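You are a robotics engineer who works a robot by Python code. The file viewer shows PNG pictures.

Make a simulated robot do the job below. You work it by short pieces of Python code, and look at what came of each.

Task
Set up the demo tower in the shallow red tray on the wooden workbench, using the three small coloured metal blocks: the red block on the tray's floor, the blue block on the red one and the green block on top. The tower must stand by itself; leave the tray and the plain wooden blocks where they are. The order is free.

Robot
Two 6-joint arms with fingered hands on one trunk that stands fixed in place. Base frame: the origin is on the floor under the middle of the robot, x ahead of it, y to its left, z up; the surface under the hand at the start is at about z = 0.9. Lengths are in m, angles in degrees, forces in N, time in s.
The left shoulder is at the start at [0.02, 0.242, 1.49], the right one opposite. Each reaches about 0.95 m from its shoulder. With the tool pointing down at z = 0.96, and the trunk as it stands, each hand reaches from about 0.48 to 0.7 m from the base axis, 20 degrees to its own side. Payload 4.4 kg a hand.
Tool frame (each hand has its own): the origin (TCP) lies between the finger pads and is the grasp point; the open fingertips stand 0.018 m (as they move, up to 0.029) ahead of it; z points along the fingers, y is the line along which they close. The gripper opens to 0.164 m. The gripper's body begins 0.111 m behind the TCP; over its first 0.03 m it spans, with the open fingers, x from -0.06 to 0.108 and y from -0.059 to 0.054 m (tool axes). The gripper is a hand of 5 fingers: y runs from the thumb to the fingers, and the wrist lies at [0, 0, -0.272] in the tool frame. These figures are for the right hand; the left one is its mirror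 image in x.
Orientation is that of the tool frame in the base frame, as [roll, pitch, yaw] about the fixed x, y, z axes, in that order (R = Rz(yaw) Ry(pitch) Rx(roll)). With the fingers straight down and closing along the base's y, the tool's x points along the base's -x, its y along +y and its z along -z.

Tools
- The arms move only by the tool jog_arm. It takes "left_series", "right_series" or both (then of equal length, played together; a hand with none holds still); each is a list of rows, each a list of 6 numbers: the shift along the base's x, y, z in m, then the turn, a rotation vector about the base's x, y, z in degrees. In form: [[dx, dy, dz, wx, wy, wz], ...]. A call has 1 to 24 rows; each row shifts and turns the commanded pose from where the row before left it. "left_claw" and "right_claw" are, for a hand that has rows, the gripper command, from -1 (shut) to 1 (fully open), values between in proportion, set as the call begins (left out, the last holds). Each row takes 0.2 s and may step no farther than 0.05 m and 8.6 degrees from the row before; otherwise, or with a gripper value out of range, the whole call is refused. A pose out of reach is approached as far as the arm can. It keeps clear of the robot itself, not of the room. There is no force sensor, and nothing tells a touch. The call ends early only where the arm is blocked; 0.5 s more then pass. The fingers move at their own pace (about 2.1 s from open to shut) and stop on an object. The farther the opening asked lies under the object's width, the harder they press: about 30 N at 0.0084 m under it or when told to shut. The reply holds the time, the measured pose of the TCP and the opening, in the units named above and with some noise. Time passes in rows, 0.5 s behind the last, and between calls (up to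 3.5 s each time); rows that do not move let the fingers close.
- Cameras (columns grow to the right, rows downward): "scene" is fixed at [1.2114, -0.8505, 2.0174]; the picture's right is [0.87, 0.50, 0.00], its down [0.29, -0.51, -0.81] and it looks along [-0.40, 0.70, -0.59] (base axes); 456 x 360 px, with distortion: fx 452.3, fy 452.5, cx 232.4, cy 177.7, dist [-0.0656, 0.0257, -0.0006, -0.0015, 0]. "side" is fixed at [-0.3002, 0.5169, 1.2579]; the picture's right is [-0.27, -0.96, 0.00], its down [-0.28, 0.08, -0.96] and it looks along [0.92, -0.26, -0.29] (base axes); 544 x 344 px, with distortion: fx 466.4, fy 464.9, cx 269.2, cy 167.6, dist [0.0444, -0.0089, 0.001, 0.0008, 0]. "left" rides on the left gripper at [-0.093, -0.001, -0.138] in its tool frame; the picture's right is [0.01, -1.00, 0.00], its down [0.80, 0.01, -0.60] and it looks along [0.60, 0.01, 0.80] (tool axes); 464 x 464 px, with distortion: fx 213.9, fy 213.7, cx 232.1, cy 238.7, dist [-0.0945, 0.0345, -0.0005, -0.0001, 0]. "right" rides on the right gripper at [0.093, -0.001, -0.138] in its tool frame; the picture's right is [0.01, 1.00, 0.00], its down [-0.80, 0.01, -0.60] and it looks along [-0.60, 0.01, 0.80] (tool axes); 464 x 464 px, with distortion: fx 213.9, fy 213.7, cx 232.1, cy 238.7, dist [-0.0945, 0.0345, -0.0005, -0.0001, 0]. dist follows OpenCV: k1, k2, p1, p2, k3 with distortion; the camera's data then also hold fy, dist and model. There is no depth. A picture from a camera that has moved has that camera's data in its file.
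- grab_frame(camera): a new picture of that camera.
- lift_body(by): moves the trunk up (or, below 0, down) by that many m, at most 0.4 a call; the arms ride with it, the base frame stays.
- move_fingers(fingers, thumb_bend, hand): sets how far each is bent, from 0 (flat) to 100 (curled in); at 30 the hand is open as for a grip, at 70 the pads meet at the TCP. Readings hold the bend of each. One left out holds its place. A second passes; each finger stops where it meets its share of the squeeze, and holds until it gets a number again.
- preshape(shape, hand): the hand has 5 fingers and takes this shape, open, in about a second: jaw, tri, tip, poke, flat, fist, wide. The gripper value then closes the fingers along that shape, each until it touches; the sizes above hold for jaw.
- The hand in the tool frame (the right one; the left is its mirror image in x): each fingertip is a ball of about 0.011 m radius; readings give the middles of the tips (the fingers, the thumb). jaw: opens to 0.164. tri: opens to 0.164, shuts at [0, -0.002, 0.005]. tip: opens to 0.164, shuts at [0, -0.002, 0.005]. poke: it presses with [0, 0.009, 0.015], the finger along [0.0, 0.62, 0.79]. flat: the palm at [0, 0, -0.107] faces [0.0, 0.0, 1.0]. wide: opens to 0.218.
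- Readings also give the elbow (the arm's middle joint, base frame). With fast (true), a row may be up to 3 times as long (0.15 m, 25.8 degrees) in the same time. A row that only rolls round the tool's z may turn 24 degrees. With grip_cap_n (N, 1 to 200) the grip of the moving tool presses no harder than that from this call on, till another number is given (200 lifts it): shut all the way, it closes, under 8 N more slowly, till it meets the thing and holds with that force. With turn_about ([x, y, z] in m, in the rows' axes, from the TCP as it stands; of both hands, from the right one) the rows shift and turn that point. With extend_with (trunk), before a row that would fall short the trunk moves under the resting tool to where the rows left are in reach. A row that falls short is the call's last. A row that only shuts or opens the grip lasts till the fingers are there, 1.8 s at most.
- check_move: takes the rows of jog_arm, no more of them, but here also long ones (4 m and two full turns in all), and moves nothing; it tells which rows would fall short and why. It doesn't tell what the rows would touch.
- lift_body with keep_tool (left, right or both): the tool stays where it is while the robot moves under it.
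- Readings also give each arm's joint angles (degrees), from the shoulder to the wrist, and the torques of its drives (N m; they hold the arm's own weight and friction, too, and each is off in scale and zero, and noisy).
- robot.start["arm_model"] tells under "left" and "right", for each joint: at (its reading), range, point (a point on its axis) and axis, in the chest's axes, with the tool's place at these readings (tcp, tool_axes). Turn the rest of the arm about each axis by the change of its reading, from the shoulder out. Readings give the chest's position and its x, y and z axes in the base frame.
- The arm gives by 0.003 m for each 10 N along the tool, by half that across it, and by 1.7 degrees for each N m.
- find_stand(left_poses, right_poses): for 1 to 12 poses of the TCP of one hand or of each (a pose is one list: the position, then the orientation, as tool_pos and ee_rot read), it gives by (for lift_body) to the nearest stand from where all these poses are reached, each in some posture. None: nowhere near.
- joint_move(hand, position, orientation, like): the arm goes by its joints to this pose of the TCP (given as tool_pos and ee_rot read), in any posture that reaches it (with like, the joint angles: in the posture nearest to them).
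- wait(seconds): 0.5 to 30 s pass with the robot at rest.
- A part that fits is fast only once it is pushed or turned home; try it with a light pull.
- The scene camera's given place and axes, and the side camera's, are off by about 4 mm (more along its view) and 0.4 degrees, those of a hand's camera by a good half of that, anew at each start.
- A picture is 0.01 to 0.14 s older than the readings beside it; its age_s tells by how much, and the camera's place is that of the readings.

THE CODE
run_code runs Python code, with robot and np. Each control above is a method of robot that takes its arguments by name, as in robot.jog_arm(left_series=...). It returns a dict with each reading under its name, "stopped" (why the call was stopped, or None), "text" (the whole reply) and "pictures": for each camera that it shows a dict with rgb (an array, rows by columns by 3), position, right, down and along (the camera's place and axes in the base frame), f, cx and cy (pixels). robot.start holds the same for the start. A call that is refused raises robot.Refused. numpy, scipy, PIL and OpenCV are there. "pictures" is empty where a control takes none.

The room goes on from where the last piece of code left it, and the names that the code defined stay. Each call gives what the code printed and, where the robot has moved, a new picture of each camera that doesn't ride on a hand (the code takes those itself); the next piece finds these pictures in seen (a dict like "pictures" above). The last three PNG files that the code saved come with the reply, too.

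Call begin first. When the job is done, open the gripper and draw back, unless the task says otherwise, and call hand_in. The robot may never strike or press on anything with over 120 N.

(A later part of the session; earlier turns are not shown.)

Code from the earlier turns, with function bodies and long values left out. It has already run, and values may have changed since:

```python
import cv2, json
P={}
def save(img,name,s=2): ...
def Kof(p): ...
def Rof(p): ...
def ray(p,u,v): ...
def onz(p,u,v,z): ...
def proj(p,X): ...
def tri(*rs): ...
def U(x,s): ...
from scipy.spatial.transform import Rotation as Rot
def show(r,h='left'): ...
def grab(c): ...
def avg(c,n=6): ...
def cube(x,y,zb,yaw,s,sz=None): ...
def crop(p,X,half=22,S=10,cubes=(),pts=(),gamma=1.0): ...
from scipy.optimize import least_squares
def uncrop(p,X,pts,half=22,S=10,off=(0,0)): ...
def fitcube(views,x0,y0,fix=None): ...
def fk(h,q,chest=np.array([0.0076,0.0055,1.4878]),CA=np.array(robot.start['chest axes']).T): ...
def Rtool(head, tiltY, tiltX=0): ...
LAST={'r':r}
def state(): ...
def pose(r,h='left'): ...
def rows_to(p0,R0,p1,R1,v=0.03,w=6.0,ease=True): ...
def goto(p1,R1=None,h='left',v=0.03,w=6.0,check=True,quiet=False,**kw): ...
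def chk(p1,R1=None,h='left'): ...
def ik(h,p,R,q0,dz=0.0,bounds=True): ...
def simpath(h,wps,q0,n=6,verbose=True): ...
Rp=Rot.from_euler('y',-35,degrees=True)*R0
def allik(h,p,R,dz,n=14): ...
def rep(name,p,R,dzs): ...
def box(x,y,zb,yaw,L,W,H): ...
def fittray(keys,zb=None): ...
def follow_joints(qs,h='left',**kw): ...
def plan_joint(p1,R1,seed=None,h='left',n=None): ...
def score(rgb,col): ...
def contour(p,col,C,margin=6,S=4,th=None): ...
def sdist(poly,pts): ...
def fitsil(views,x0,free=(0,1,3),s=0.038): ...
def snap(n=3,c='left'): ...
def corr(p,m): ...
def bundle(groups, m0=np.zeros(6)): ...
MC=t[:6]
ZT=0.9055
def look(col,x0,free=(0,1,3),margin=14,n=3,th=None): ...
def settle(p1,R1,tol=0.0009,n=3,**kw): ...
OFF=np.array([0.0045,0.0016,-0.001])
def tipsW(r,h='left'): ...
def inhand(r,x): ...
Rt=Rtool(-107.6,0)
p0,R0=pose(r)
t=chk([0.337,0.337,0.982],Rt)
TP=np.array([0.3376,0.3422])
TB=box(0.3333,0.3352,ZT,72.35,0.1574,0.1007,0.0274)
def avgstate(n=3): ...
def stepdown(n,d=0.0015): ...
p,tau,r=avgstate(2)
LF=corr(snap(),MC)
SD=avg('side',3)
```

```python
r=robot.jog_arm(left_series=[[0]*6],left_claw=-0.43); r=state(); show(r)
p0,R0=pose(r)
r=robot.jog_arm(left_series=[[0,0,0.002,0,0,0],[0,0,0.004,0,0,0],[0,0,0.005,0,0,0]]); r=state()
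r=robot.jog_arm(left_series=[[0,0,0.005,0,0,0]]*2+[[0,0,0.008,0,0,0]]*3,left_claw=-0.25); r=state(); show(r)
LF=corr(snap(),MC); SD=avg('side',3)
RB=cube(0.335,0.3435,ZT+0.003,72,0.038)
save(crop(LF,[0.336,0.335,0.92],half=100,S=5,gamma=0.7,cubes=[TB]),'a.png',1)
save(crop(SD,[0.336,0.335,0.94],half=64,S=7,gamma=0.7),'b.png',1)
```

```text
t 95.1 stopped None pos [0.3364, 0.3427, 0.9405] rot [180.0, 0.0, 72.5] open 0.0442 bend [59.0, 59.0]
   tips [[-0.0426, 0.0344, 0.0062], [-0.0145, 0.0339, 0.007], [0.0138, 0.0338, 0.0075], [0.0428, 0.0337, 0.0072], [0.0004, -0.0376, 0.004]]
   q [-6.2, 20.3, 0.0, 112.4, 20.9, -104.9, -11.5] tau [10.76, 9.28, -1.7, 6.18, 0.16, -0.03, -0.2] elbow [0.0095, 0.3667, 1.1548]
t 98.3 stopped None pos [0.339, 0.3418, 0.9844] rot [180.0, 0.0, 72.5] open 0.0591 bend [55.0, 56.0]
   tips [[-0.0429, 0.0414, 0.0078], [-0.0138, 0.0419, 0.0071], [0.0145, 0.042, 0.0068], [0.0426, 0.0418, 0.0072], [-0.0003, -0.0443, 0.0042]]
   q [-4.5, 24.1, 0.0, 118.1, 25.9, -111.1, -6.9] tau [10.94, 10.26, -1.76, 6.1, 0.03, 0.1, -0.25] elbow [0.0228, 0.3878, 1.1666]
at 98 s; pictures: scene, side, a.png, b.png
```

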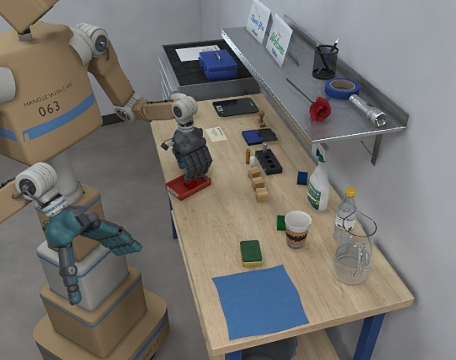

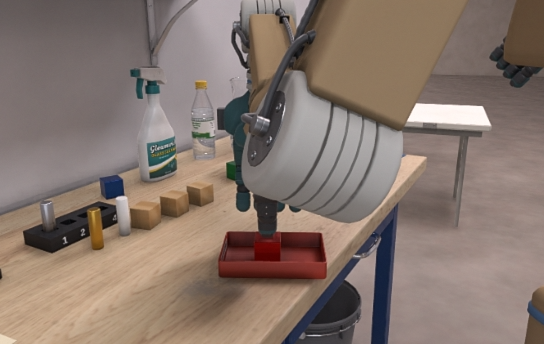

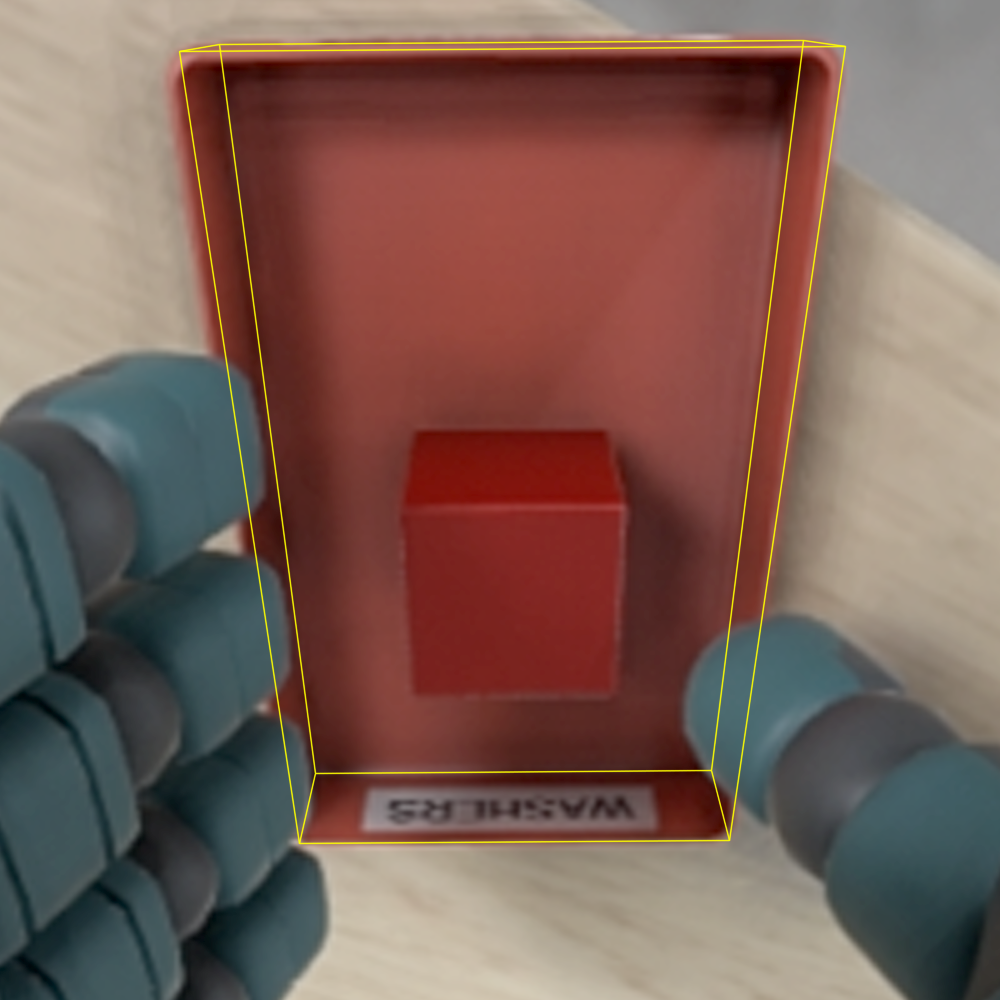

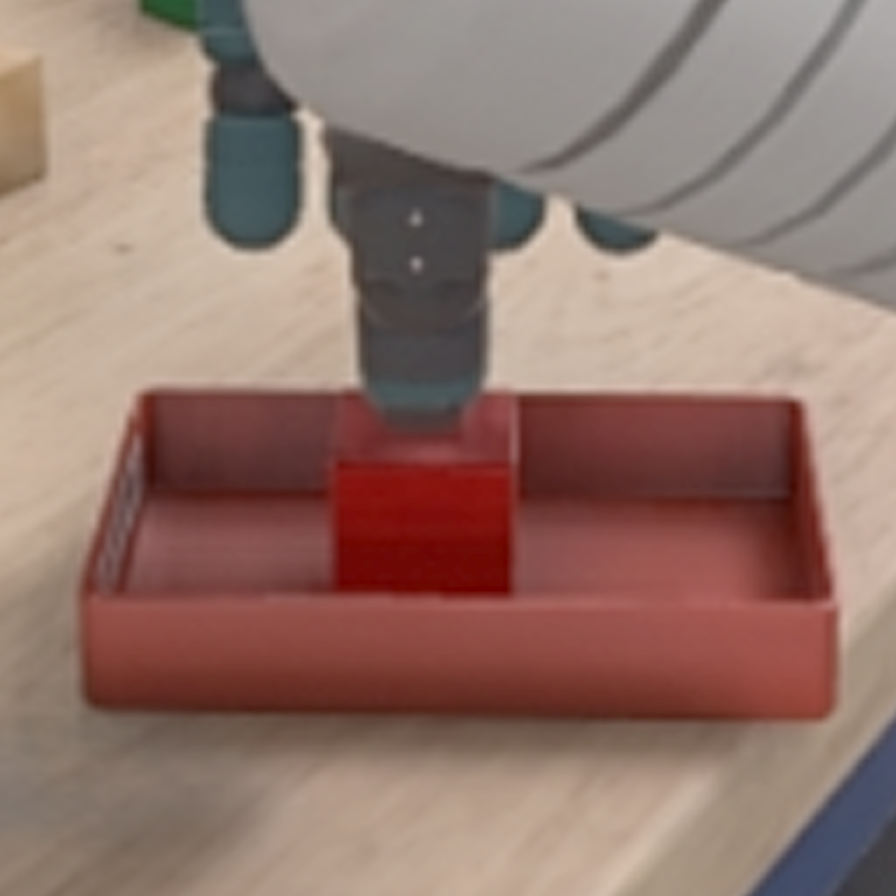

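```python
def fitcorn(p,idx,uv,x0,free=(0,1,3)):
    x0=np.array(x0,float); free=list(free)
    def res(t):
        x=x0.copy(); x[free]=t; q=proj(p,cube(*x,0.038))
        if idx is None: return np.concatenate([(q-w)[np.argmin(((q-w)**2).sum(1))] for w in uv])
        return (q[idx]-uv).ravel()
    s=least_squares(res,x0[free],x_scale=np.array([.002,.002,.002,2])[free]); x=x0.copy(); x[free]=s.x; return x,np.sqrt(2*s.cost/len(s.fun))
uv=uncrop(LF,[0.336,0.335,0.92],[(415,431),(608,431),(627,505),(401,506),(414,696),(617,694)],100,5)
RED=fitcorn(LF,None,uv,[0.335,0.3435,ZT+0.003,72]); print(RED,fitcorn(LF,None,uv,[0.335,0.3435,ZT+0.003,72],free=(0,1,2,3)))
def topdown(p,z,x0=0.4,x1=1.0,y0=0.15,y1=0.8,res=0.0007,off=OFF):
    xs=np.arange(x0,x1,res); ys=np.arange(y1,y0,-res); X,Y=np.meshgrid(xs,ys)
    uv=proj(p,np.c_[X.ravel(),Y.ravel(),np.full(X.size,z)]-off).reshape(*X.shape,2).astype(np.float32)
    im=cv2.remap(p['rgb'],uv[...,0],uv[...,1],cv2.INTER_CUBIC)
    for g in np.arange(0,1.3,0.1):
        i=int((g-x0)/res); j=int((y1-g)/res)
        cv2.line(im,(i,0),(i,im.shape[0]),(0,255,255),1); cv2.line(im,(0,j),(im.shape[1],j),(0,255,255),1)
        cv2.putText(im,'%.1f'%g,(i+2,12),0,0.45,(255,0,0),1); cv2.putText(im,'%.1f'%g,(2,j-2),0,0.45,(255,0,0),1)
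    return im
SC=avg('scene',4)
save(topdown(SC,0.93),'a.png',1)
sc,sd=P['scene'],P['side']
for n,a,b in [('goldtop',(743,450),(235,522)),('whitetop',(757,470),(304,494)),('silvertop',(795,430),(116,505)),('nozzle',(950,432),(330,182))]:
    X,e=tri(ray(sc,U(a[0],3),U(a[1],3)),ray(sd,U(b[0],2.5),U(b[1],2.5))); print(n,X+OFF,e)
save(crop(SC,[0.82,0.45,1.05],half=55,S=8,gamma=0.8),'b.png',1)
```

```text
(array([ 0.3361,  0.3438,  0.9085, 72.5115]), np.float64(0.6838069603922448)) (array([ 0.3353,  0.3413,  0.9144, 72.5094]), np.float64(0.18071038449969484))
goldtop [0.4618 0.5997 0.9737] [0.000784158289471129, 0.0007841582894711259]
whitetop [0.5044 0.5594 0.9749] [0.0010044246568370657, 0.0010044246568369768]
silvertop [0.5055 0.6764 0.9784] [0.0002445520453313052, 0.00024455204533122807]
nozzle [0.7875 0.5218 1.1543] [0.007712213077317621, 0.007712213077318056]
at 98 s; pictures: a.png, b.png
```

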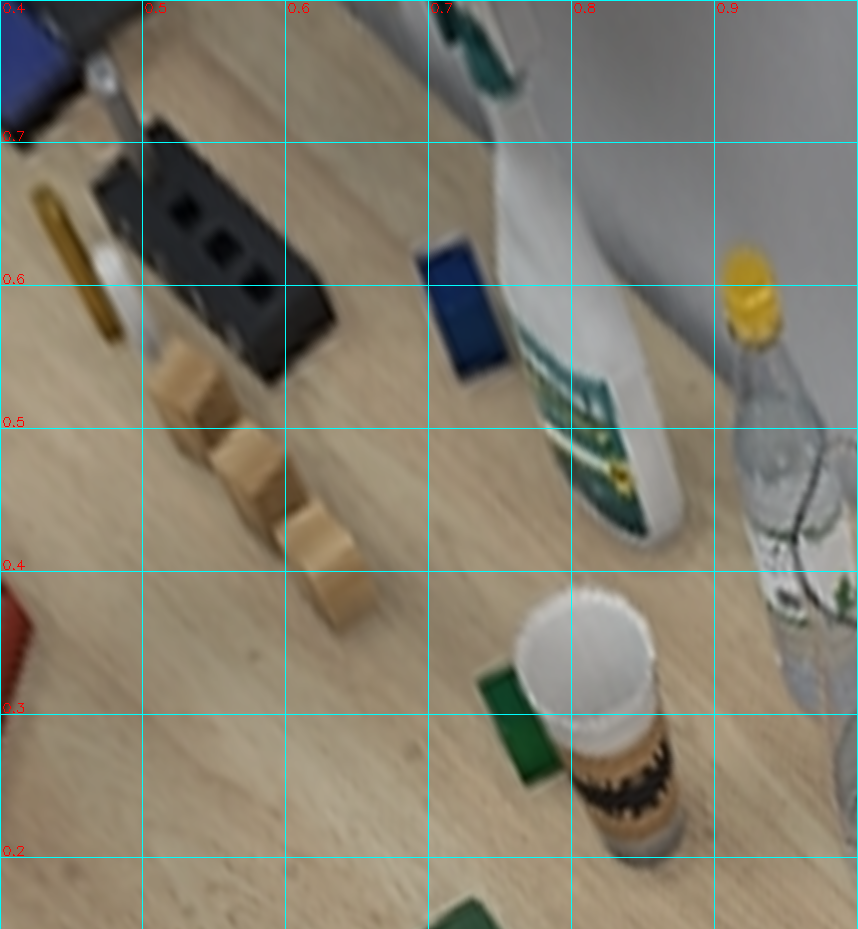

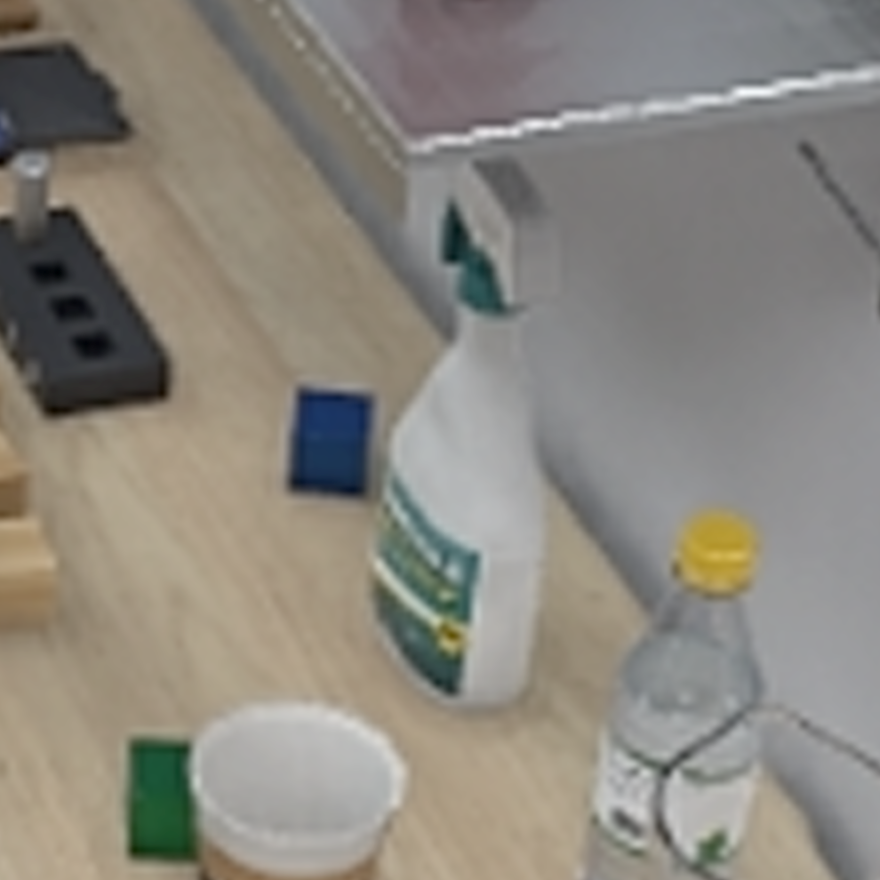

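```python
def Rlean(head,az,deg):
    ax=np.array([np.sin(np.radians(az)),-np.cos(np.radians(az)),0])
    return Rot.from_rotvec(ax*np.radians(deg))*Rtool(head,0)
print(Rlean(20,20,25).as_matrix(),Rtool(20,25).as_matrix())
r=state(); p0,R0=pose(r)
Rb=Rlean(20,27,25)
zb=Rb.apply([0,0,1]); print('tool z',zb,'y',Rb.apply([0,1,0]))
BL=np.array([0.7225,0.5875,0.935])
W=[(p0,R0,0),([0.40,0.35,1.02],Rlean(-80,0,12),0),([0.50,0.40,1.07],Rlean(-20,15,20),0),([0.58,0.47,1.09],Rb,0),([0.58,0.47,1.09],Rb,-0.25),(BL-0.12*zb,Rb,-0.25),(BL,Rb,-0.25)]
o=simpath('left',W,r['left_joint angles'],n=5)
for dz in [-0.2,-0.25,-0.3]:
  for tl in [21,23,25]:
    q,e,pts=ik('left',BL,Rlean(20,27,tl),o[-1][2],dz); print(dz,tl,q.round(0),round(e,2),pts[3])
tips=np.array([[-0.043,0.03,0.007],[-0.014,0.03,0.007],[0.014,0.03,0.007],[0.043,0.03,0.007],[0,-0.033,0.0035]])
print(Rtool(20,0).inv().apply(Rb.apply(tips)))
```

```text
[[-0.8517 -0.342   0.3971]
 [-0.31    0.9397  0.1445]
 [-0.4226  0.     -0.9063]] [[-0.8517 -0.342   0.3971]
 [-0.31    0.9397  0.1445]
 [-0.4226  0.     -0.9063]]
tool z [ 0.3766  0.1919 -0.9063] y [-0.3522  0.9345  0.0515]
[0.4  0.35 1.02] 0 q [  -2.   28.    0.  121.   28. -103.   24.] worst 0.0 elbow [0.0419 0.4125 1.1733] wrist [0.3434 0.35   1.2861]
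[0.5  0.4  1.07] 0 q [  9.  34.   0. 111.  28. -99.  83.] worst 0.0 elbow [0.1132 0.4413 1.2029] wrist [0.4102 0.3759 1.3256]
[0.58 0.47 1.09] 0 q [ 19.  37.   0.  96.  25. -92. 116.] worst 0.0 elbow [0.1684 0.4507 1.2325] wrist [0.4776 0.4178 1.3365]
[0.58 0.47 1.09] -0.25 q [  40.   55.    0.  101.   46. -115.  124.] worst 0.5 elbow [0.2413 0.5086 1.1204] wrist [0.4743 0.422  1.3343]
[0.6773 0.5645 1.0438] -0.25 q [ 50.  49.   0.  67.  33. -99. 103.] worst 0.0 elbow [0.2881 0.4737 1.1362] wrist [0.5749 0.5122 1.2903]
[0.7225 0.5875 0.935 ] -0.25 q [ 52.  43.   0.  45.  27. -80.  95.] worst 0.0 elbow [0.3118 0.4391 1.1249] wrist [0.6201 0.5353 1.1815]
-0.2 21 [ 57.  40.   0.  29.  26. -73.  91.] 0.0 [0.3322 0.419  1.1924]
-0.2 23 [ 53.  40.   0.  36.  26. -74.  93.] 0.0 [0.3203 0.426  1.1737]
-0.2 25 [ 50.  41.   0.  41.  26. -74.  95.] 0.0 [0.3099 0.4314 1.1593]
-0.25 21 [ 58.  42.   0.  35.  26. -80.  92.] 0.0 [0.331  0.4272 1.1539]
-0.25 23 [ 55.  42.   0.  40.  27. -80.  94.] 0.0 [0.321  0.4337 1.1379]
-0.25 25 [ 52.  43.   0.  45.  27. -80.  95.] 0.0 [0.3118 0.4391 1.1249]
-0.3 21 [ 61.  44.   0.  37.  26. -85.  92.] 0.0 [0.3344 0.431  1.1243]
-0.3 23 [ 58.  44.   0.  42.  27. -86.  94.] 0.0 [0.3256 0.4377 1.1089]
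-0.3 25 [ 55.  45.   0.  47.  27. -85.  95.] 0.0 [0.3172 0.4435 1.0961]
[[-0.0416  0.0298 -0.0132]
 [-0.0153  0.0302 -0.0011]
 [ 0.0101  0.0305  0.0107]
 [ 0.0364  0.0308  0.0228]
 [-0.0018 -0.0328  0.0049]]
at 99 s; pictures: scene, side
```

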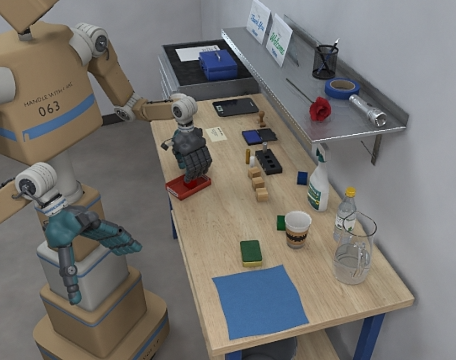

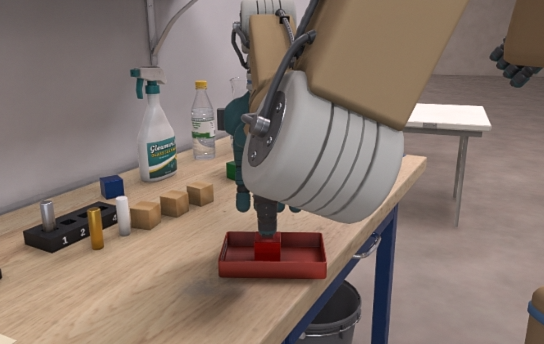

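```python
pr,Rr0=pose(r,'right')
Rlook=Rot.from_euler('z',50,degrees=True)*Rot.from_euler('y',-60,degrees=True)*Rot.from_euler('xyz',[180,0,180],degrees=True)
tgt=[0.56,-0.20,1.25]
t=chk(tgt,Rlook,h='right'); print(t)
if t.startswith('every'):
    r=goto(tgt,Rlook,h='right'); r=state(); RT=snap(3,'right'); save(RT['rgb'],'a.png',2.5)
```

```text
every row is in reach
right fingertips at the last pose, as now bent (base frame): [[0.479, -0.15, 1.209], [0.489, -0.139, 1.234], [0.498, -0.128, 1.258], [0.507, -0.117, 1.284], [0.636, -0.257, 1.248]]
at [ 0.5619 -0.197   1.251 ] err [0.0019 0.003  0.001 ] roterr [-0.11  0.03 -0.09] open 0.1638 q [12.9, 41.8, 0.0, 115.7, 74.3, -65.4, -114.9] elb [0.1244, -0.4747, 1.2406]
at 103 s; pictures: scene, side, a.png
```

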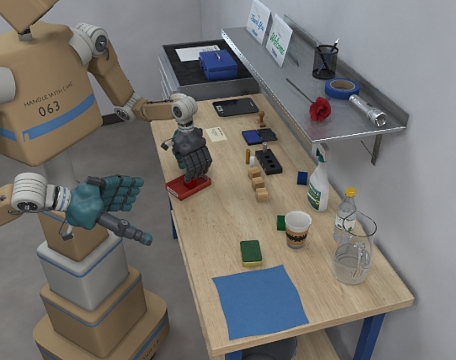

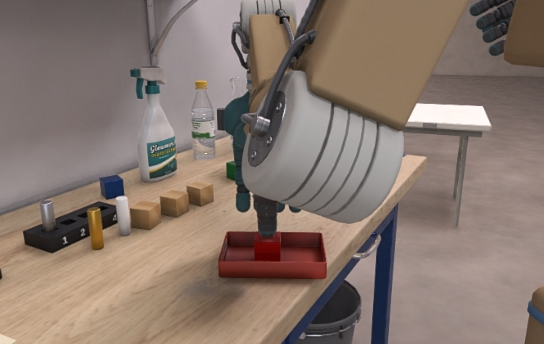

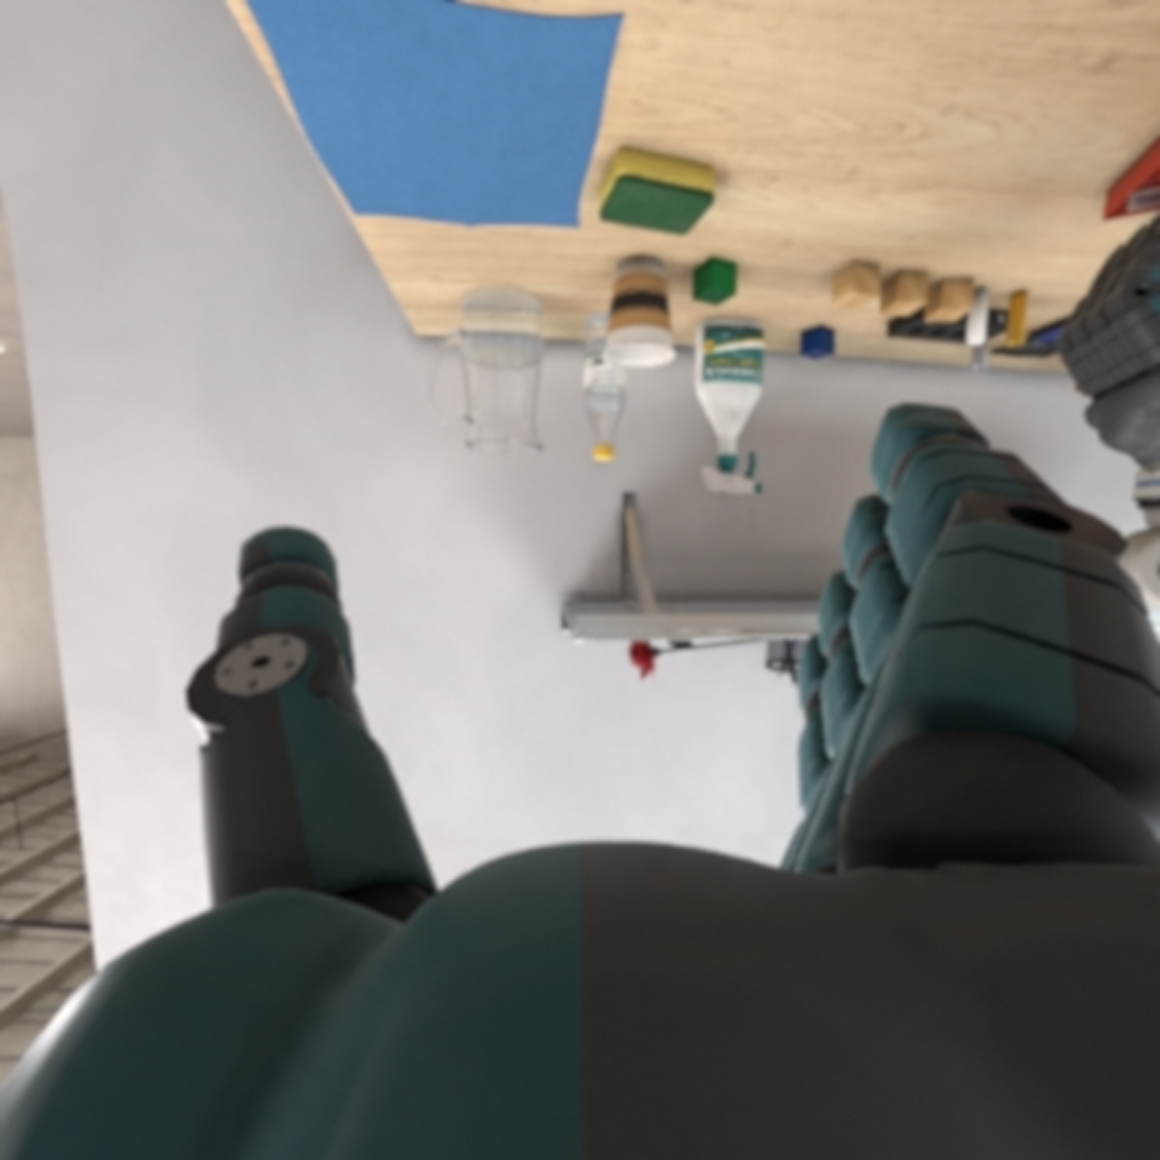

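```python
print('shelf top corner',tri(ray(RT,U(574,2.5),U(637,2.5)),ray(sc,U(938,3),U(426,3))))
X,_=tri(ray(RT,U(574,2.5),U(637,2.5)),ray(sc,U(938,3),U(426,3))); nsh=(X[0]+X[1])*.7071; print('n',nsh)
for u,v in [(574,614),(800,616),(800,637)]:
    o_,d_=ray(RT,U(u,2.5),U(v,2.5)); k=(nsh/.7071-o_[0]-o_[1])/(d_[0]+d_[1]); print('lip',o_+k*d_)
print('nozzle',tri(ray(RT,U(759,2.5),U(488,2.5)),ray(sd,U(330,2.5),U(182,2.5))))
print('cup top',tri(ray(RT,U(641,2.5),U(354,2.5)),ray(sd,U(628,2.5),U(317,2.5)),ray(sc,U(894,3),U(660,3))))
r=goto([0.55,-0.34,1.17],Rp,h='right')
for pos,R in [([0.40,0.35,1.02],Rlean(-80,0,12)),([0.50,0.40,1.05],Rlean(-20,15,20)),([0.58,0.47,1.03],Rb)]:
    t=chk(pos,R)
    if not t.startswith('every'): print(t); break
    r=goto(pos,R,v=0.02,w=6)
```

```text
shelf top corner (array([0.8788, 0.1742, 1.3668]), [0.0021398826871141534, 0.0021398826871143035])
n 0.7445210442613981
lip [0.8799 0.173  1.3361]
lip [0.6696 0.3834 1.3398]
lip [0.6682 0.3847 1.3678]
nozzle (array([0.7889, 0.5244, 1.1599]), [0.0014043656934587141, 0.0014043656934588434])
cup top (array([0.8368, 0.245 , 1.0136]), [0.0013162433510261237, 0.0015672853687175733, 0.0004025363493385802])
at [ 0.5487 -0.3418  1.1685] err [-0.0013 -0.0018 -0.0015] roterr [-0.06 -0.1  -0.02] open 0.1638 q [13.0, 35.4, 0.0, 121.3, 30.6, -94.2, -69.2] elb [0.1308, -0.4427, 1.2144]
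at [0.3995 0.3509 1.02  ] err [-0.0005  0.0009  0.    ] roterr [ 0.15  0.15 -0.29] open 0.0592 q [-2.2, 28.7, 0.0, 120.1, 28.6, -102.4, 23.4] elb [0.0358, 0.4095, 1.1774]
at [0.4993 0.4007 1.0498] err [-0.0007  0.0007 -0.0002] roterr [-0.2  -0.27  0.07] open 0.0592 q [7.5, 33.1, 0.0, 109.8, 26.8, -95.2, 81.7] elb [0.0997, 0.4348, 1.2015]
at [0.5802 0.4697 1.0297] err [ 0.0002 -0.0003 -0.0003] roterr [ 0.15  0.26 -0.08] open 0.0592 q [16.4, 32.9, 0.0, 90.4, 20.3, -84.6, 113.8] elb [0.1543, 0.4275, 1.2161]
at 113 s; pictures: scene, side
```

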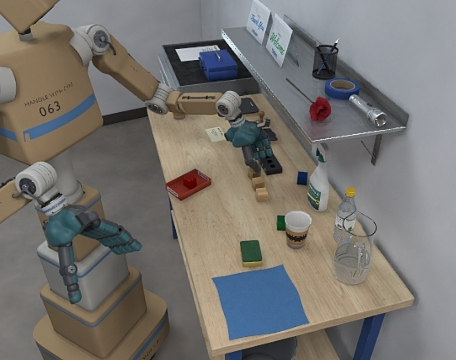

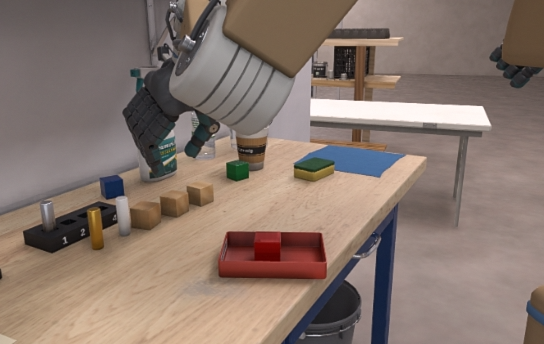

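```python
p0,R0=pose(r)
o=simpath('left',[(p0,R0,0),(p0,R0,-0.12),(p0,R0,-0.23),([0.66,0.54,1.0],Rb,-0.23),([0.70,0.575,0.99],Rb,-0.23)],r['left_joint angles'],n=3)
r=robot.lift_body(by=-0.12,keep_tool='left'); LAST['r']=r; show(r); print(r['chest position'],r['chest axes'],r['right_tool_pos'])
if not r['stopped']:
    r=robot.lift_body(by=-0.11,keep_tool='left'); LAST['r']=r; show(r); print(r['chest position'],r['chest axes'],r['right_tool_pos'])
```

```text
[0.5802 0.4697 1.0297] -0.12 q [ 23.  42.   0.  99.  30. -99. 119.] worst 0.0 elbow [0.1857 0.4694 1.1393] wrist [0.4789 0.417  1.2766]
[0.5802 0.4697 1.0297] -0.23 q [  32.   50.    0.  102.   39. -110.  123.] worst 0.0 elbow [0.2207 0.4959 1.0904] wrist [0.4789 0.417  1.2766]
[0.66 0.54 1.  ] -0.23 q [ 40.  47.   0.  76.  33. -96. 108.] worst 0.0 elbow [0.2607 0.474  1.108 ] wrist [0.5576 0.4878 1.2465]
[0.7   0.575 0.99 ] -0.23 q [ 48.  45.   0.  58.  30. -89. 100.] worst 0.0 elbow [0.293  0.4567 1.1347] wrist [0.5976 0.5228 1.2365]
t 115.3 stopped None pos [0.5804, 0.4694, 1.0302] rot [176.5, 24.6, -160.9] open 0.0592 bend [55.0, 56.0]
   tips [[-0.0429, 0.0414, 0.0078], [-0.0138, 0.0419, 0.0071], [0.0145, 0.042, 0.0068], [0.0426, 0.0418, 0.0072], [-0.0003, -0.0443, 0.0042]]
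   q [22.6, 42.3, 0.0, 100.0, 30.1, -98.8, 119.2] tau [23.32, 19.26, -1.82, 4.4, -1.1, 1.02, -0.29] elbow [0.1798, 0.4674, 1.1438]
[0.0084, 0.0007, 1.3696] [[1.0, 0.0, -0.0083], [0.0, 1.0, -0.0006], [0.0083, 0.0006, 1.0]] [0.548, -0.3406, 1.0499]
t 117.5 stopped None pos [0.5807, 0.4697, 1.0302] rot [176.5, 24.6, -160.9] open 0.0592 bend [55.0, 56.0]
   tips [[-0.0429, 0.0414, 0.0078], [-0.0138, 0.0419, 0.0071], [0.0145, 0.042, 0.0068], [0.0426, 0.0418, 0.0072], [-0.0003, -0.0443, 0.0042]]
   q [31.9, 51.3, 0.0, 103.3, 40.8, -109.0, 123.9] tau [23.42, 20.58, -1.71, 2.77, -1.15, 0.97, -0.29] elbow [0.2116, 0.4963, 1.1002]
[0.0109, 0.0016, 1.2617] [[0.9998, 0.0, -0.0221], [0.0, 1.0, -0.0007], [0.0221, 0.0007, 0.9998]] [0.548, -0.3413, 0.9406]
at 117 s; pictures: scene, side
```

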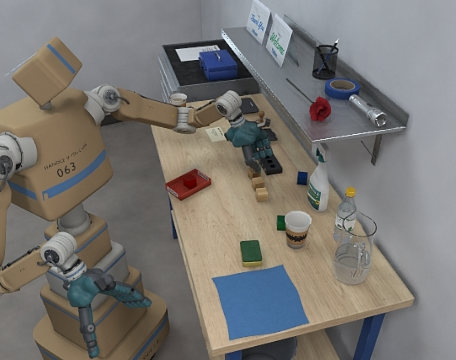

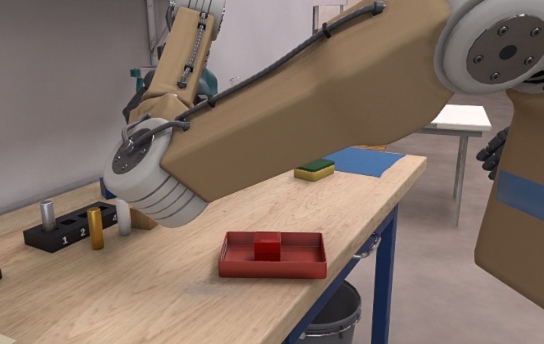

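```python
for tl in [20,21,22,23,25]:
    print(tl,chk(BL,Rlean(20,27,tl)).split('\n')[0][:220])
r=goto([0.66,0.54,1.0],Rb,v=0.015)
r=goto([0.695,0.573,0.992],Rb,v=0.012); r=state()
p,xb=look('blue',[0.7225,0.5875,ZT,20])
SC=avg('scene',3)
save(p['rgb'],'left.png',2); save(crop(SC,[0.7,0.57,1.08],half=70,S=6,gamma=0.8),'b.png',1)
save(crop(p,[xb[0],xb[1],0.925],half=50,S=6,gamma=0.7,cubes=[cube(*xb)]),'a.png',1)
```

```text
20 every row is in reach
21 every row is in reach
22 every row is in reach
23 every row is in reach
25 every row is in reach
at [0.6606 0.5397 0.9995] err [ 0.0006 -0.0003 -0.0005] roterr [-0.16  0.05  0.45] open 0.0592 q [39.8, 48.0, 0.0, 77.4, 34.4, -96.0, 109.0] elb [0.2526, 0.4758, 1.1143]
at [0.696  0.5741 0.9912] err [ 0.001   0.0011 -0.0008] roterr [ 0.3   0.1  -0.24] open 0.0592 q [46.3, 46.8, 0.0, 62.4, 31.5, -89.4, 101.0] elb [0.2798, 0.4631, 1.1373]
blue (array([ 0.7258,  0.5917,  0.9055, 18.7419,  0.038 ]), array([0.49]), 0.07)
at 122 s; pictures: scene, side, left.png, b.png, a.png
```

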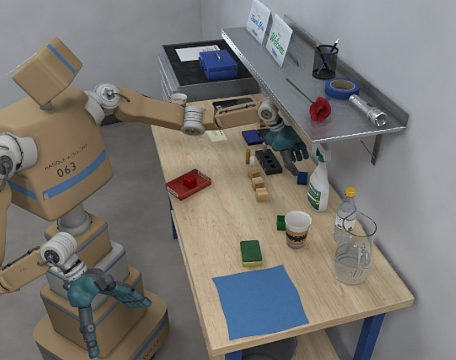

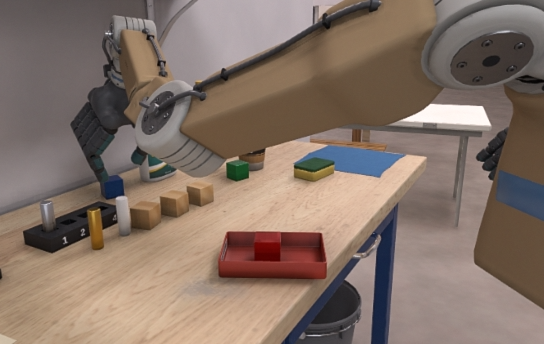

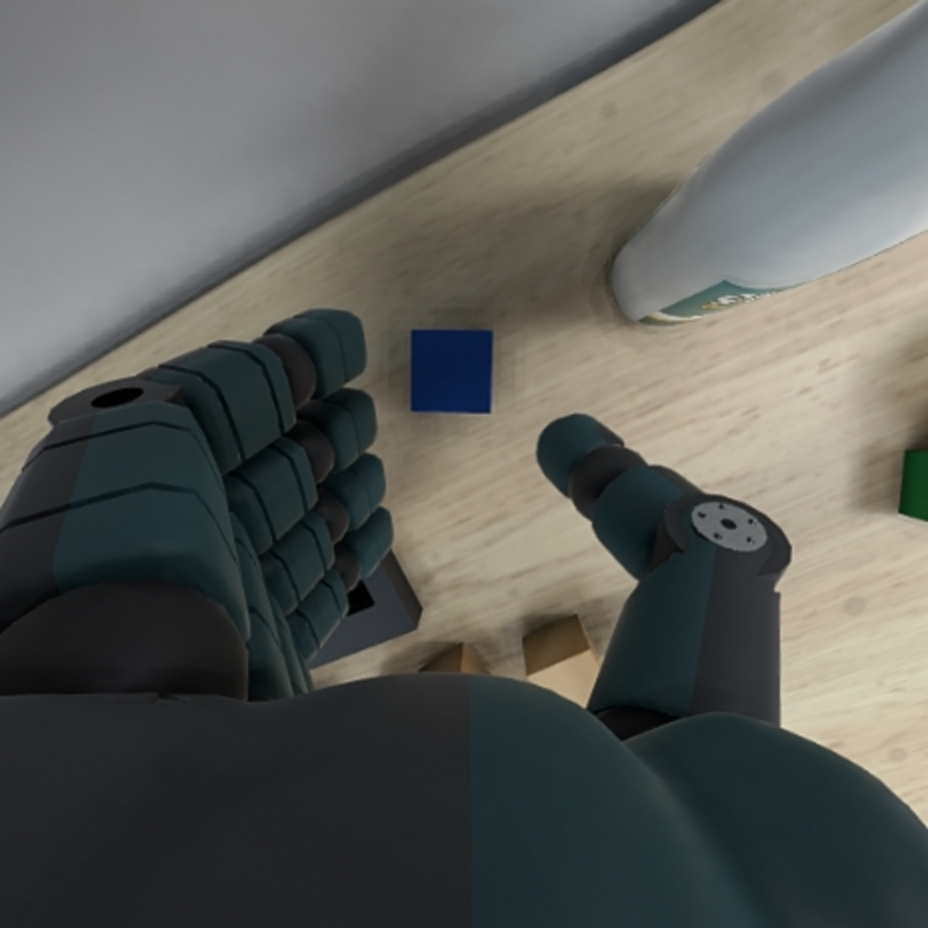

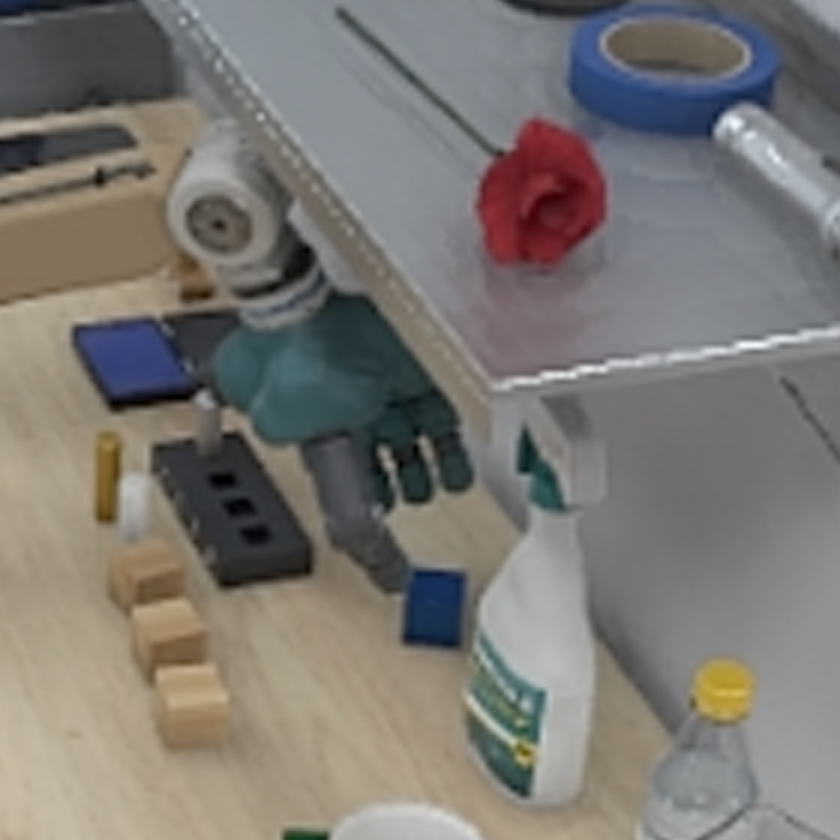

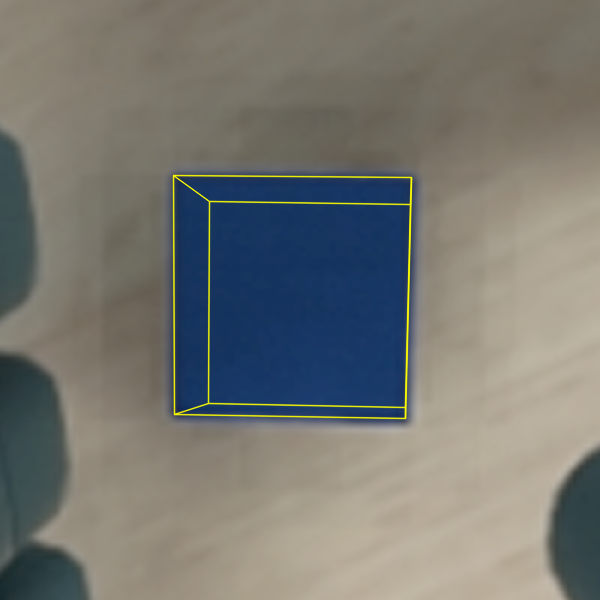

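```python
def hd(a): return np.array([np.cos(np.radians(a)),np.sin(np.radians(a)),0])
Rb=Rlean(19,27,21)
GB=np.array([xb[0],xb[1],0.9392])-0.002*hd(19)+0.001*hd(109)
print(GB,chk(GB,Rb)); print(Rb.apply(tips)[:,2]+GB[2]-ZT)
zb=Rb.apply([0,0,1])
r=goto(GB-0.035*zb,Rb,v=0.008); r=state()
p,x=look('blue',xb)
if np.hypot(*(x[:2]-xb[:2]))<0.004:
    r=goto(GB-0.008*zb,Rb,v=0.006); r=settle(GB-0.006*zb,Rb); show(r)
    p,x=look('blue',xb)
SC=avg('scene',3); SD=avg('side',3); T=tipsW(r); print(T)
save(p['rgb'],'left.png',2); save(np.hstack([crop(SC,[0.72,0.58,0.97],half=35,S=9,gamma=0.7),crop(SD,[0.72,0.58,0.95],half=35,S=9,gamma=0.7,pts=list(T-OFF))]),'b.png',1)
```

```text
[0.7236 0.592  0.9392] every row is in reach
left fingertips at the last pose, as now bent (base frame): [[0.749, 0.644, 0.951], [0.723, 0.636, 0.941], [0.699, 0.627, 0.931], [0.673, 0.619, 0.92], [0.739, 0.55, 0.935]]
[0.0439 0.0336 0.0237 0.0134 0.0288]
at [0.712  0.5859 0.9727] err [-0.0004 -0.0004  0.0008] roterr [-0.22 -0.09 -0.03] open 0.0592 q [53.8, 44.9, 0.0, 46.2, 29.4, -86.0, 93.9] elb [0.3109, 0.4452, 1.1609]
blue (array([ 0.7255,  0.5933,  0.9055, 18.6744,  0.038 ]), array([0.52]), 0.11)
at [0.7204 0.5924 0.9473] err [-0.0006  0.0017  0.0006] roterr [-0.19 -0.18 -0.03] open 0.0592 q [55.6, 43.4, 0.0, 38.9, 28.2, -80.8, 91.6] elb [0.3182, 0.4348, 1.1641]
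settled [0.723  0.5919 0.9448] err [ 0.0013  0.0009 -0.    ] rot [-0.08  0.06  0.04]
t 130.6 stopped None pos [0.723, 0.5919, 0.9448] rot [177.0, 20.7, -161.5] open 0.0592 bend [55.0, 56.0]
   tips [[-0.0429, 0.0414, 0.0078], [-0.0138, 0.0419, 0.0071], [0.0145, 0.042, 0.0068], [0.0426, 0.0418, 0.0072], [-0.0003, -0.0443, 0.0042]]
   q [56.5, 43.2, 0.0, 37.0, 27.8, -79.8, 91.0] tau [33.08, 21.84, -1.76, 6.33, -0.25, 1.15, -0.24] elbow [0.3229, 0.432, 1.1687]
blue (array([ 0.7238,  0.5927,  0.9055, 18.6711,  0.038 ]), array([0.52]), 0.16)
[[0.7497 0.6449 0.9547]
 [0.7235 0.6366 0.9451]
 [0.6983 0.6282 0.9354]
 [0.6735 0.6198 0.9251]
 [0.7394 0.551  0.9388]]
at 131 s; pictures: scene, side, left.png, b.png
```

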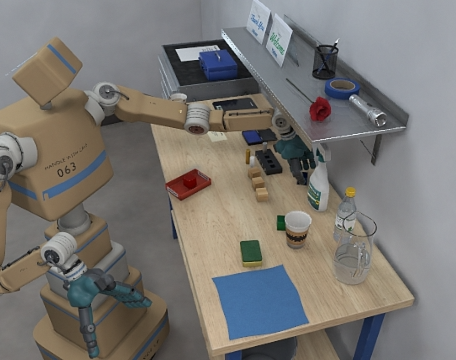

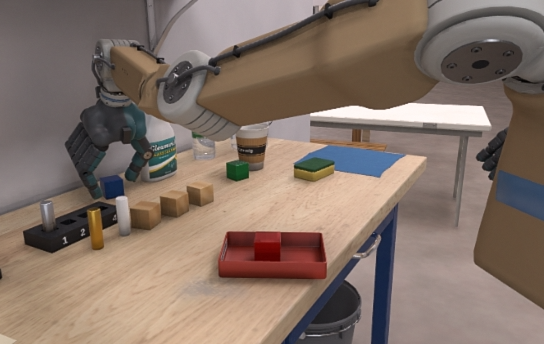

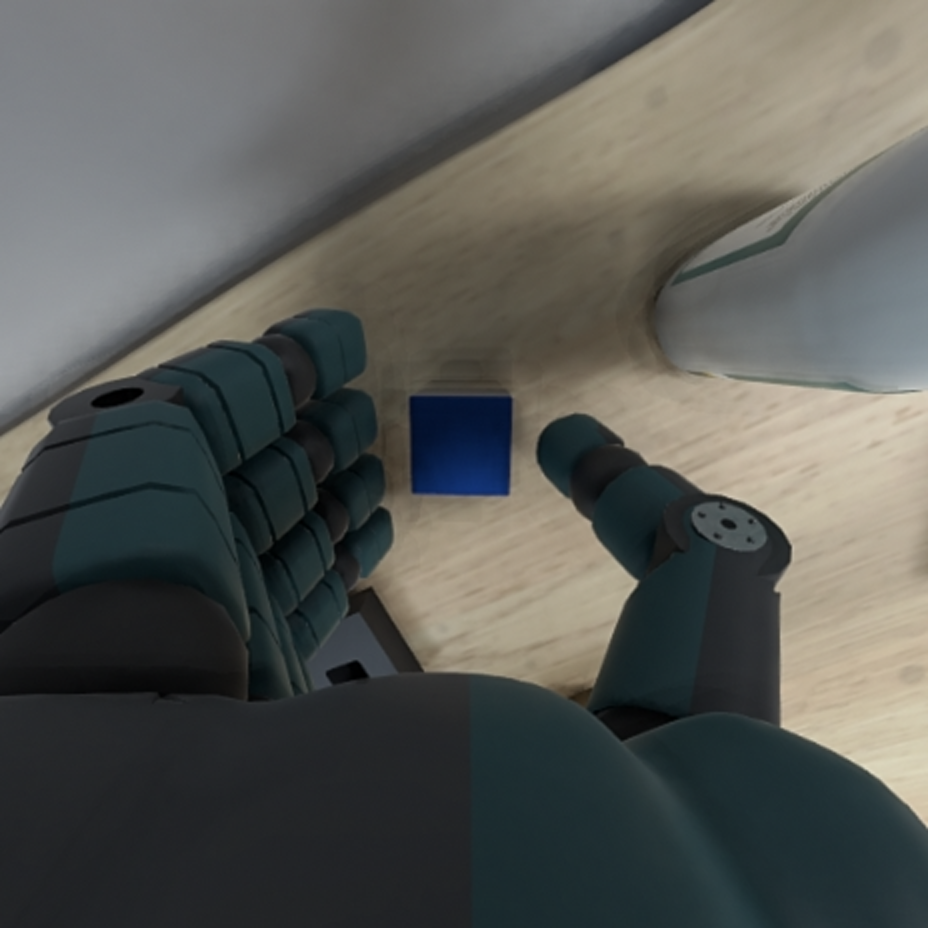

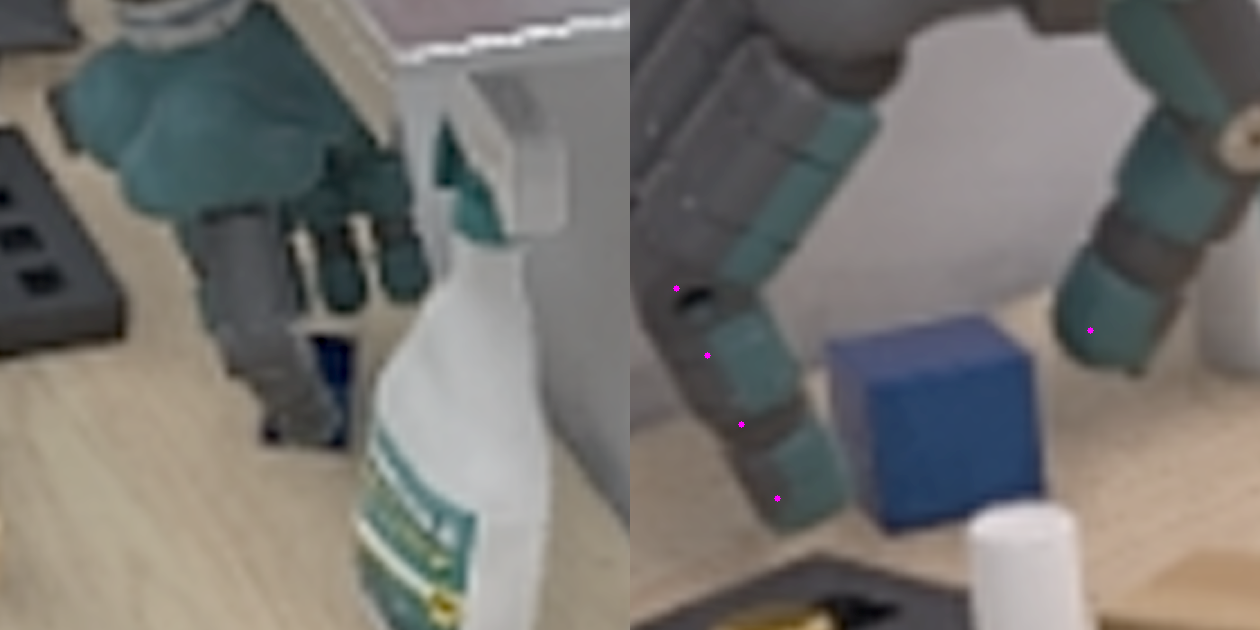

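```python
GB=np.array([0.7225,0.5925,0.9387])
r=goto(GB,Rb,v=0.003); r=settle(GB,Rb); show(r)
p,x=look('blue',x)
if np.hypot(*(x[:2]-xb[:2]))<0.004:
    r=robot.jog_arm(left_series=[[0]*6],left_claw=-0.44)
    r=robot.jog_arm(left_series=[[0]*6],left_claw=-1,grip_cap_n=25); r=state(); show(r)
    p,x=look('blue',x); GBz=pose(r)[0][2]; print(inhand(r,x)); GBpose=pose(r); xb1=x.copy()
SD=avg('side',3); T=tipsW(r); print(T)
save(np.hstack([crop(p,[0.72,0.59,0.93],half=63,S=5,gamma=0.7,cubes=[cube(*x)],pts=list(T)),crop(SD,[0.72,0.58,0.95],half=35,S=9,gamma=0.7)]),'b.png',1)
```

```text
at [0.7213 0.5915 0.9385] err [-0.0012 -0.001  -0.0002] roterr [-0.08  0.06  0.04] open 0.0592 q [55.8, 43.0, 0.0, 37.4, 27.9, -79.5, 91.2] elb [0.3217, 0.4318, 1.1655]
settled [0.7238 0.5924 0.9382] err [ 0.0013 -0.0001 -0.0005] rot [-0.22 -0.09 -0.03]
t 135.6 stopped None pos [0.7238, 0.5924, 0.9382] rot [177.2, 20.8, -161.5] open 0.0592 bend [55.0, 56.0]
   tips [[-0.0429, 0.0414, 0.0078], [-0.0138, 0.0419, 0.0071], [0.0145, 0.042, 0.0068], [0.0426, 0.0418, 0.0072], [-0.0003, -0.0443, 0.0042]]
   q [56.4, 42.9, 0.0, 36.3, 27.7, -78.8, 90.8] tau [33.28, 22.9, -1.81, 6.41, -0.24, 1.08, -0.27] elbow [0.3249, 0.4309, 1.1692]
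blue (array([ 0.7232,  0.5925,  0.9055, 18.5249,  0.038 ]), array([0.39]), 0.19)
t 138.0 stopped None pos [0.7236, 0.5929, 0.9384] rot [177.2, 20.8, -161.5] open 0.0399 bend [61.0, 59.0]
   tips [[-0.0428, 0.0293, 0.0051], [-0.0135, 0.0296, 0.0054], [0.0136, 0.0287, 0.0072], [0.0427, 0.0292, 0.0061], [0.0001, -0.0351, 0.0033]]
   q [56.4, 42.9, 0.0, 36.3, 27.7, -78.8, 90.8] tau [33.71, 20.84, -1.72, 6.57, 0.03, 1.08, -0.25] elbow [0.322, 0.4301, 1.167]
blue (array([ 0.723 ,  0.5921,  0.9055, 18.1039,  0.038 ]), array([0.84]), 0.49)
[ 0.0057 -0.0012  0.0126]
[[0.7534 0.634  0.9502]
 [0.7274 0.6256 0.9395]
 [0.7043 0.617  0.9282]
 [0.678  0.6087 0.9189]
 [0.7363 0.5603 0.9337]]
at 138 s; pictures: scene, side, b.png
```

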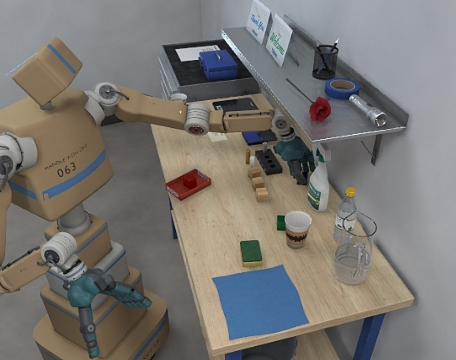

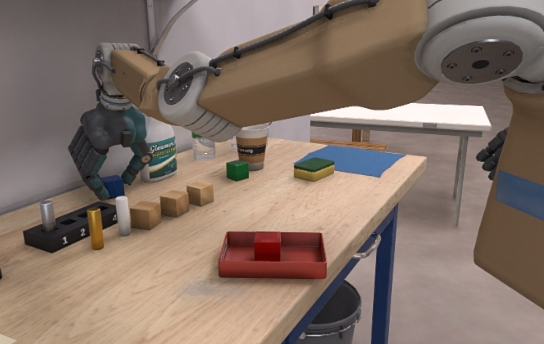

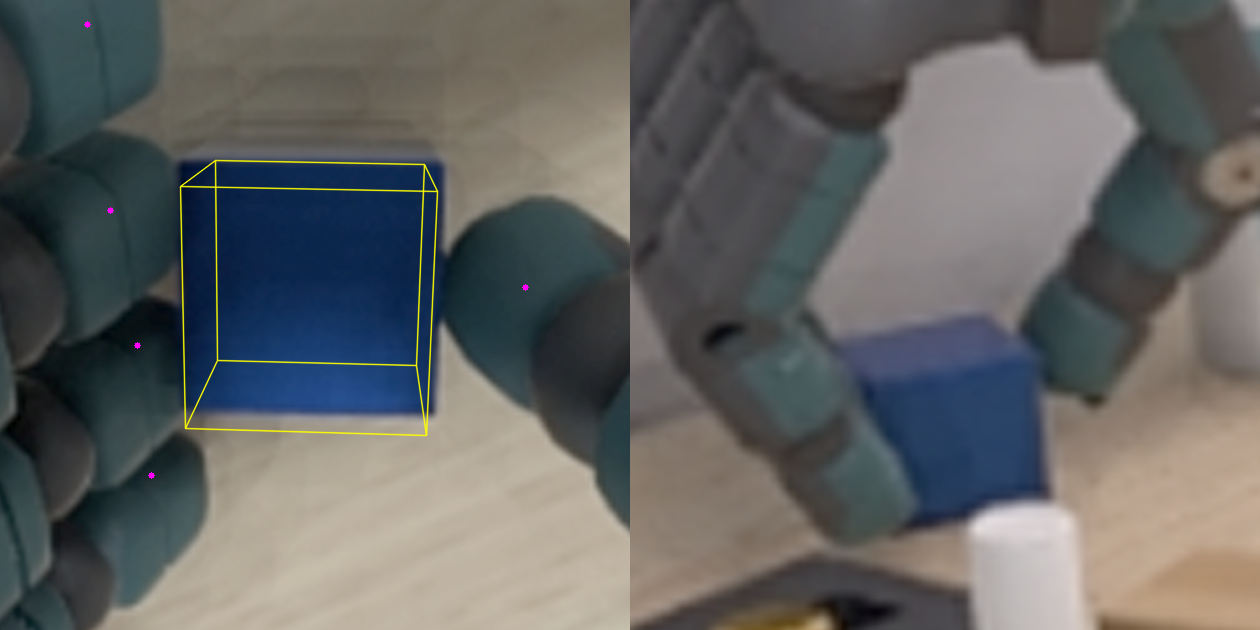

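```python
pb0=p
r=state(); show(r)
r=goto(pose(r)[0]+[-0.002,-0.001,0.012],Rb,v=0.004); r=state(); show(r)
p=corr(snap(),MC); SD=avg('side',3)
def handcrop(p,S=5,g=0.6): return (255*(cv2.resize(p['rgb'][160:290,165:295],None,fx=S,fy=S,interpolation=cv2.INTER_CUBIC)/255.)**g).astype(np.uint8)
save(np.hstack([handcrop(pb0),handcrop(p)]),'a.png',1)
save(crop(SD,[0.72,0.58,0.95],half=35,S=9,gamma=0.7),'b.png',1)
```

```text
t 138.5 stopped None pos [0.7238, 0.5926, 0.9381] rot [177.0, 21.0, -161.6] open 0.0375 bend [62.0, 60.0]
   tips [[-0.0435, 0.0278, 0.0056], [-0.0142, 0.028, 0.0062], [0.0144, 0.0282, 0.0053], [0.0427, 0.0278, 0.0063], [0.0002, -0.032, 0.0022]]
   q [56.4, 42.9, 0.0, 36.4, 27.6, -78.8, 90.8] tau [33.32, 22.12, -1.69, 6.85, -0.07, 1.02, -0.19] elbow [0.3225, 0.4301, 1.1687]
at [0.7207 0.5909 0.9504] err [-0.0011 -0.0007  0.0003] roterr [-0.05 -0.03 -0.06] open 0.0369 q [55.9, 43.5, 0.0, 39.0, 28.0, -81.0, 91.6] elb [0.3224, 0.4315, 1.1653]
t 140.6 stopped None pos [0.7206, 0.591, 0.9503] rot [177.0, 20.8, -161.6] open 0.0369 bend [62.0, 60.0]
   tips [[-0.0435, 0.0278, 0.0056], [-0.0142, 0.028, 0.0062], [0.0144, 0.0282, 0.0053], [0.0427, 0.0278, 0.0063], [0.0002, -0.032, 0.0022]]
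   q [55.9, 43.5, 0.0, 39.0, 28.0, -81.0, 91.6] tau [34.49, 23.13, -1.68, 6.9, -0.3, 1.33, -0.22] elbow [0.3224, 0.4315, 1.1653]
at 141 s; pictures: scene, side, a.png, b.png
```

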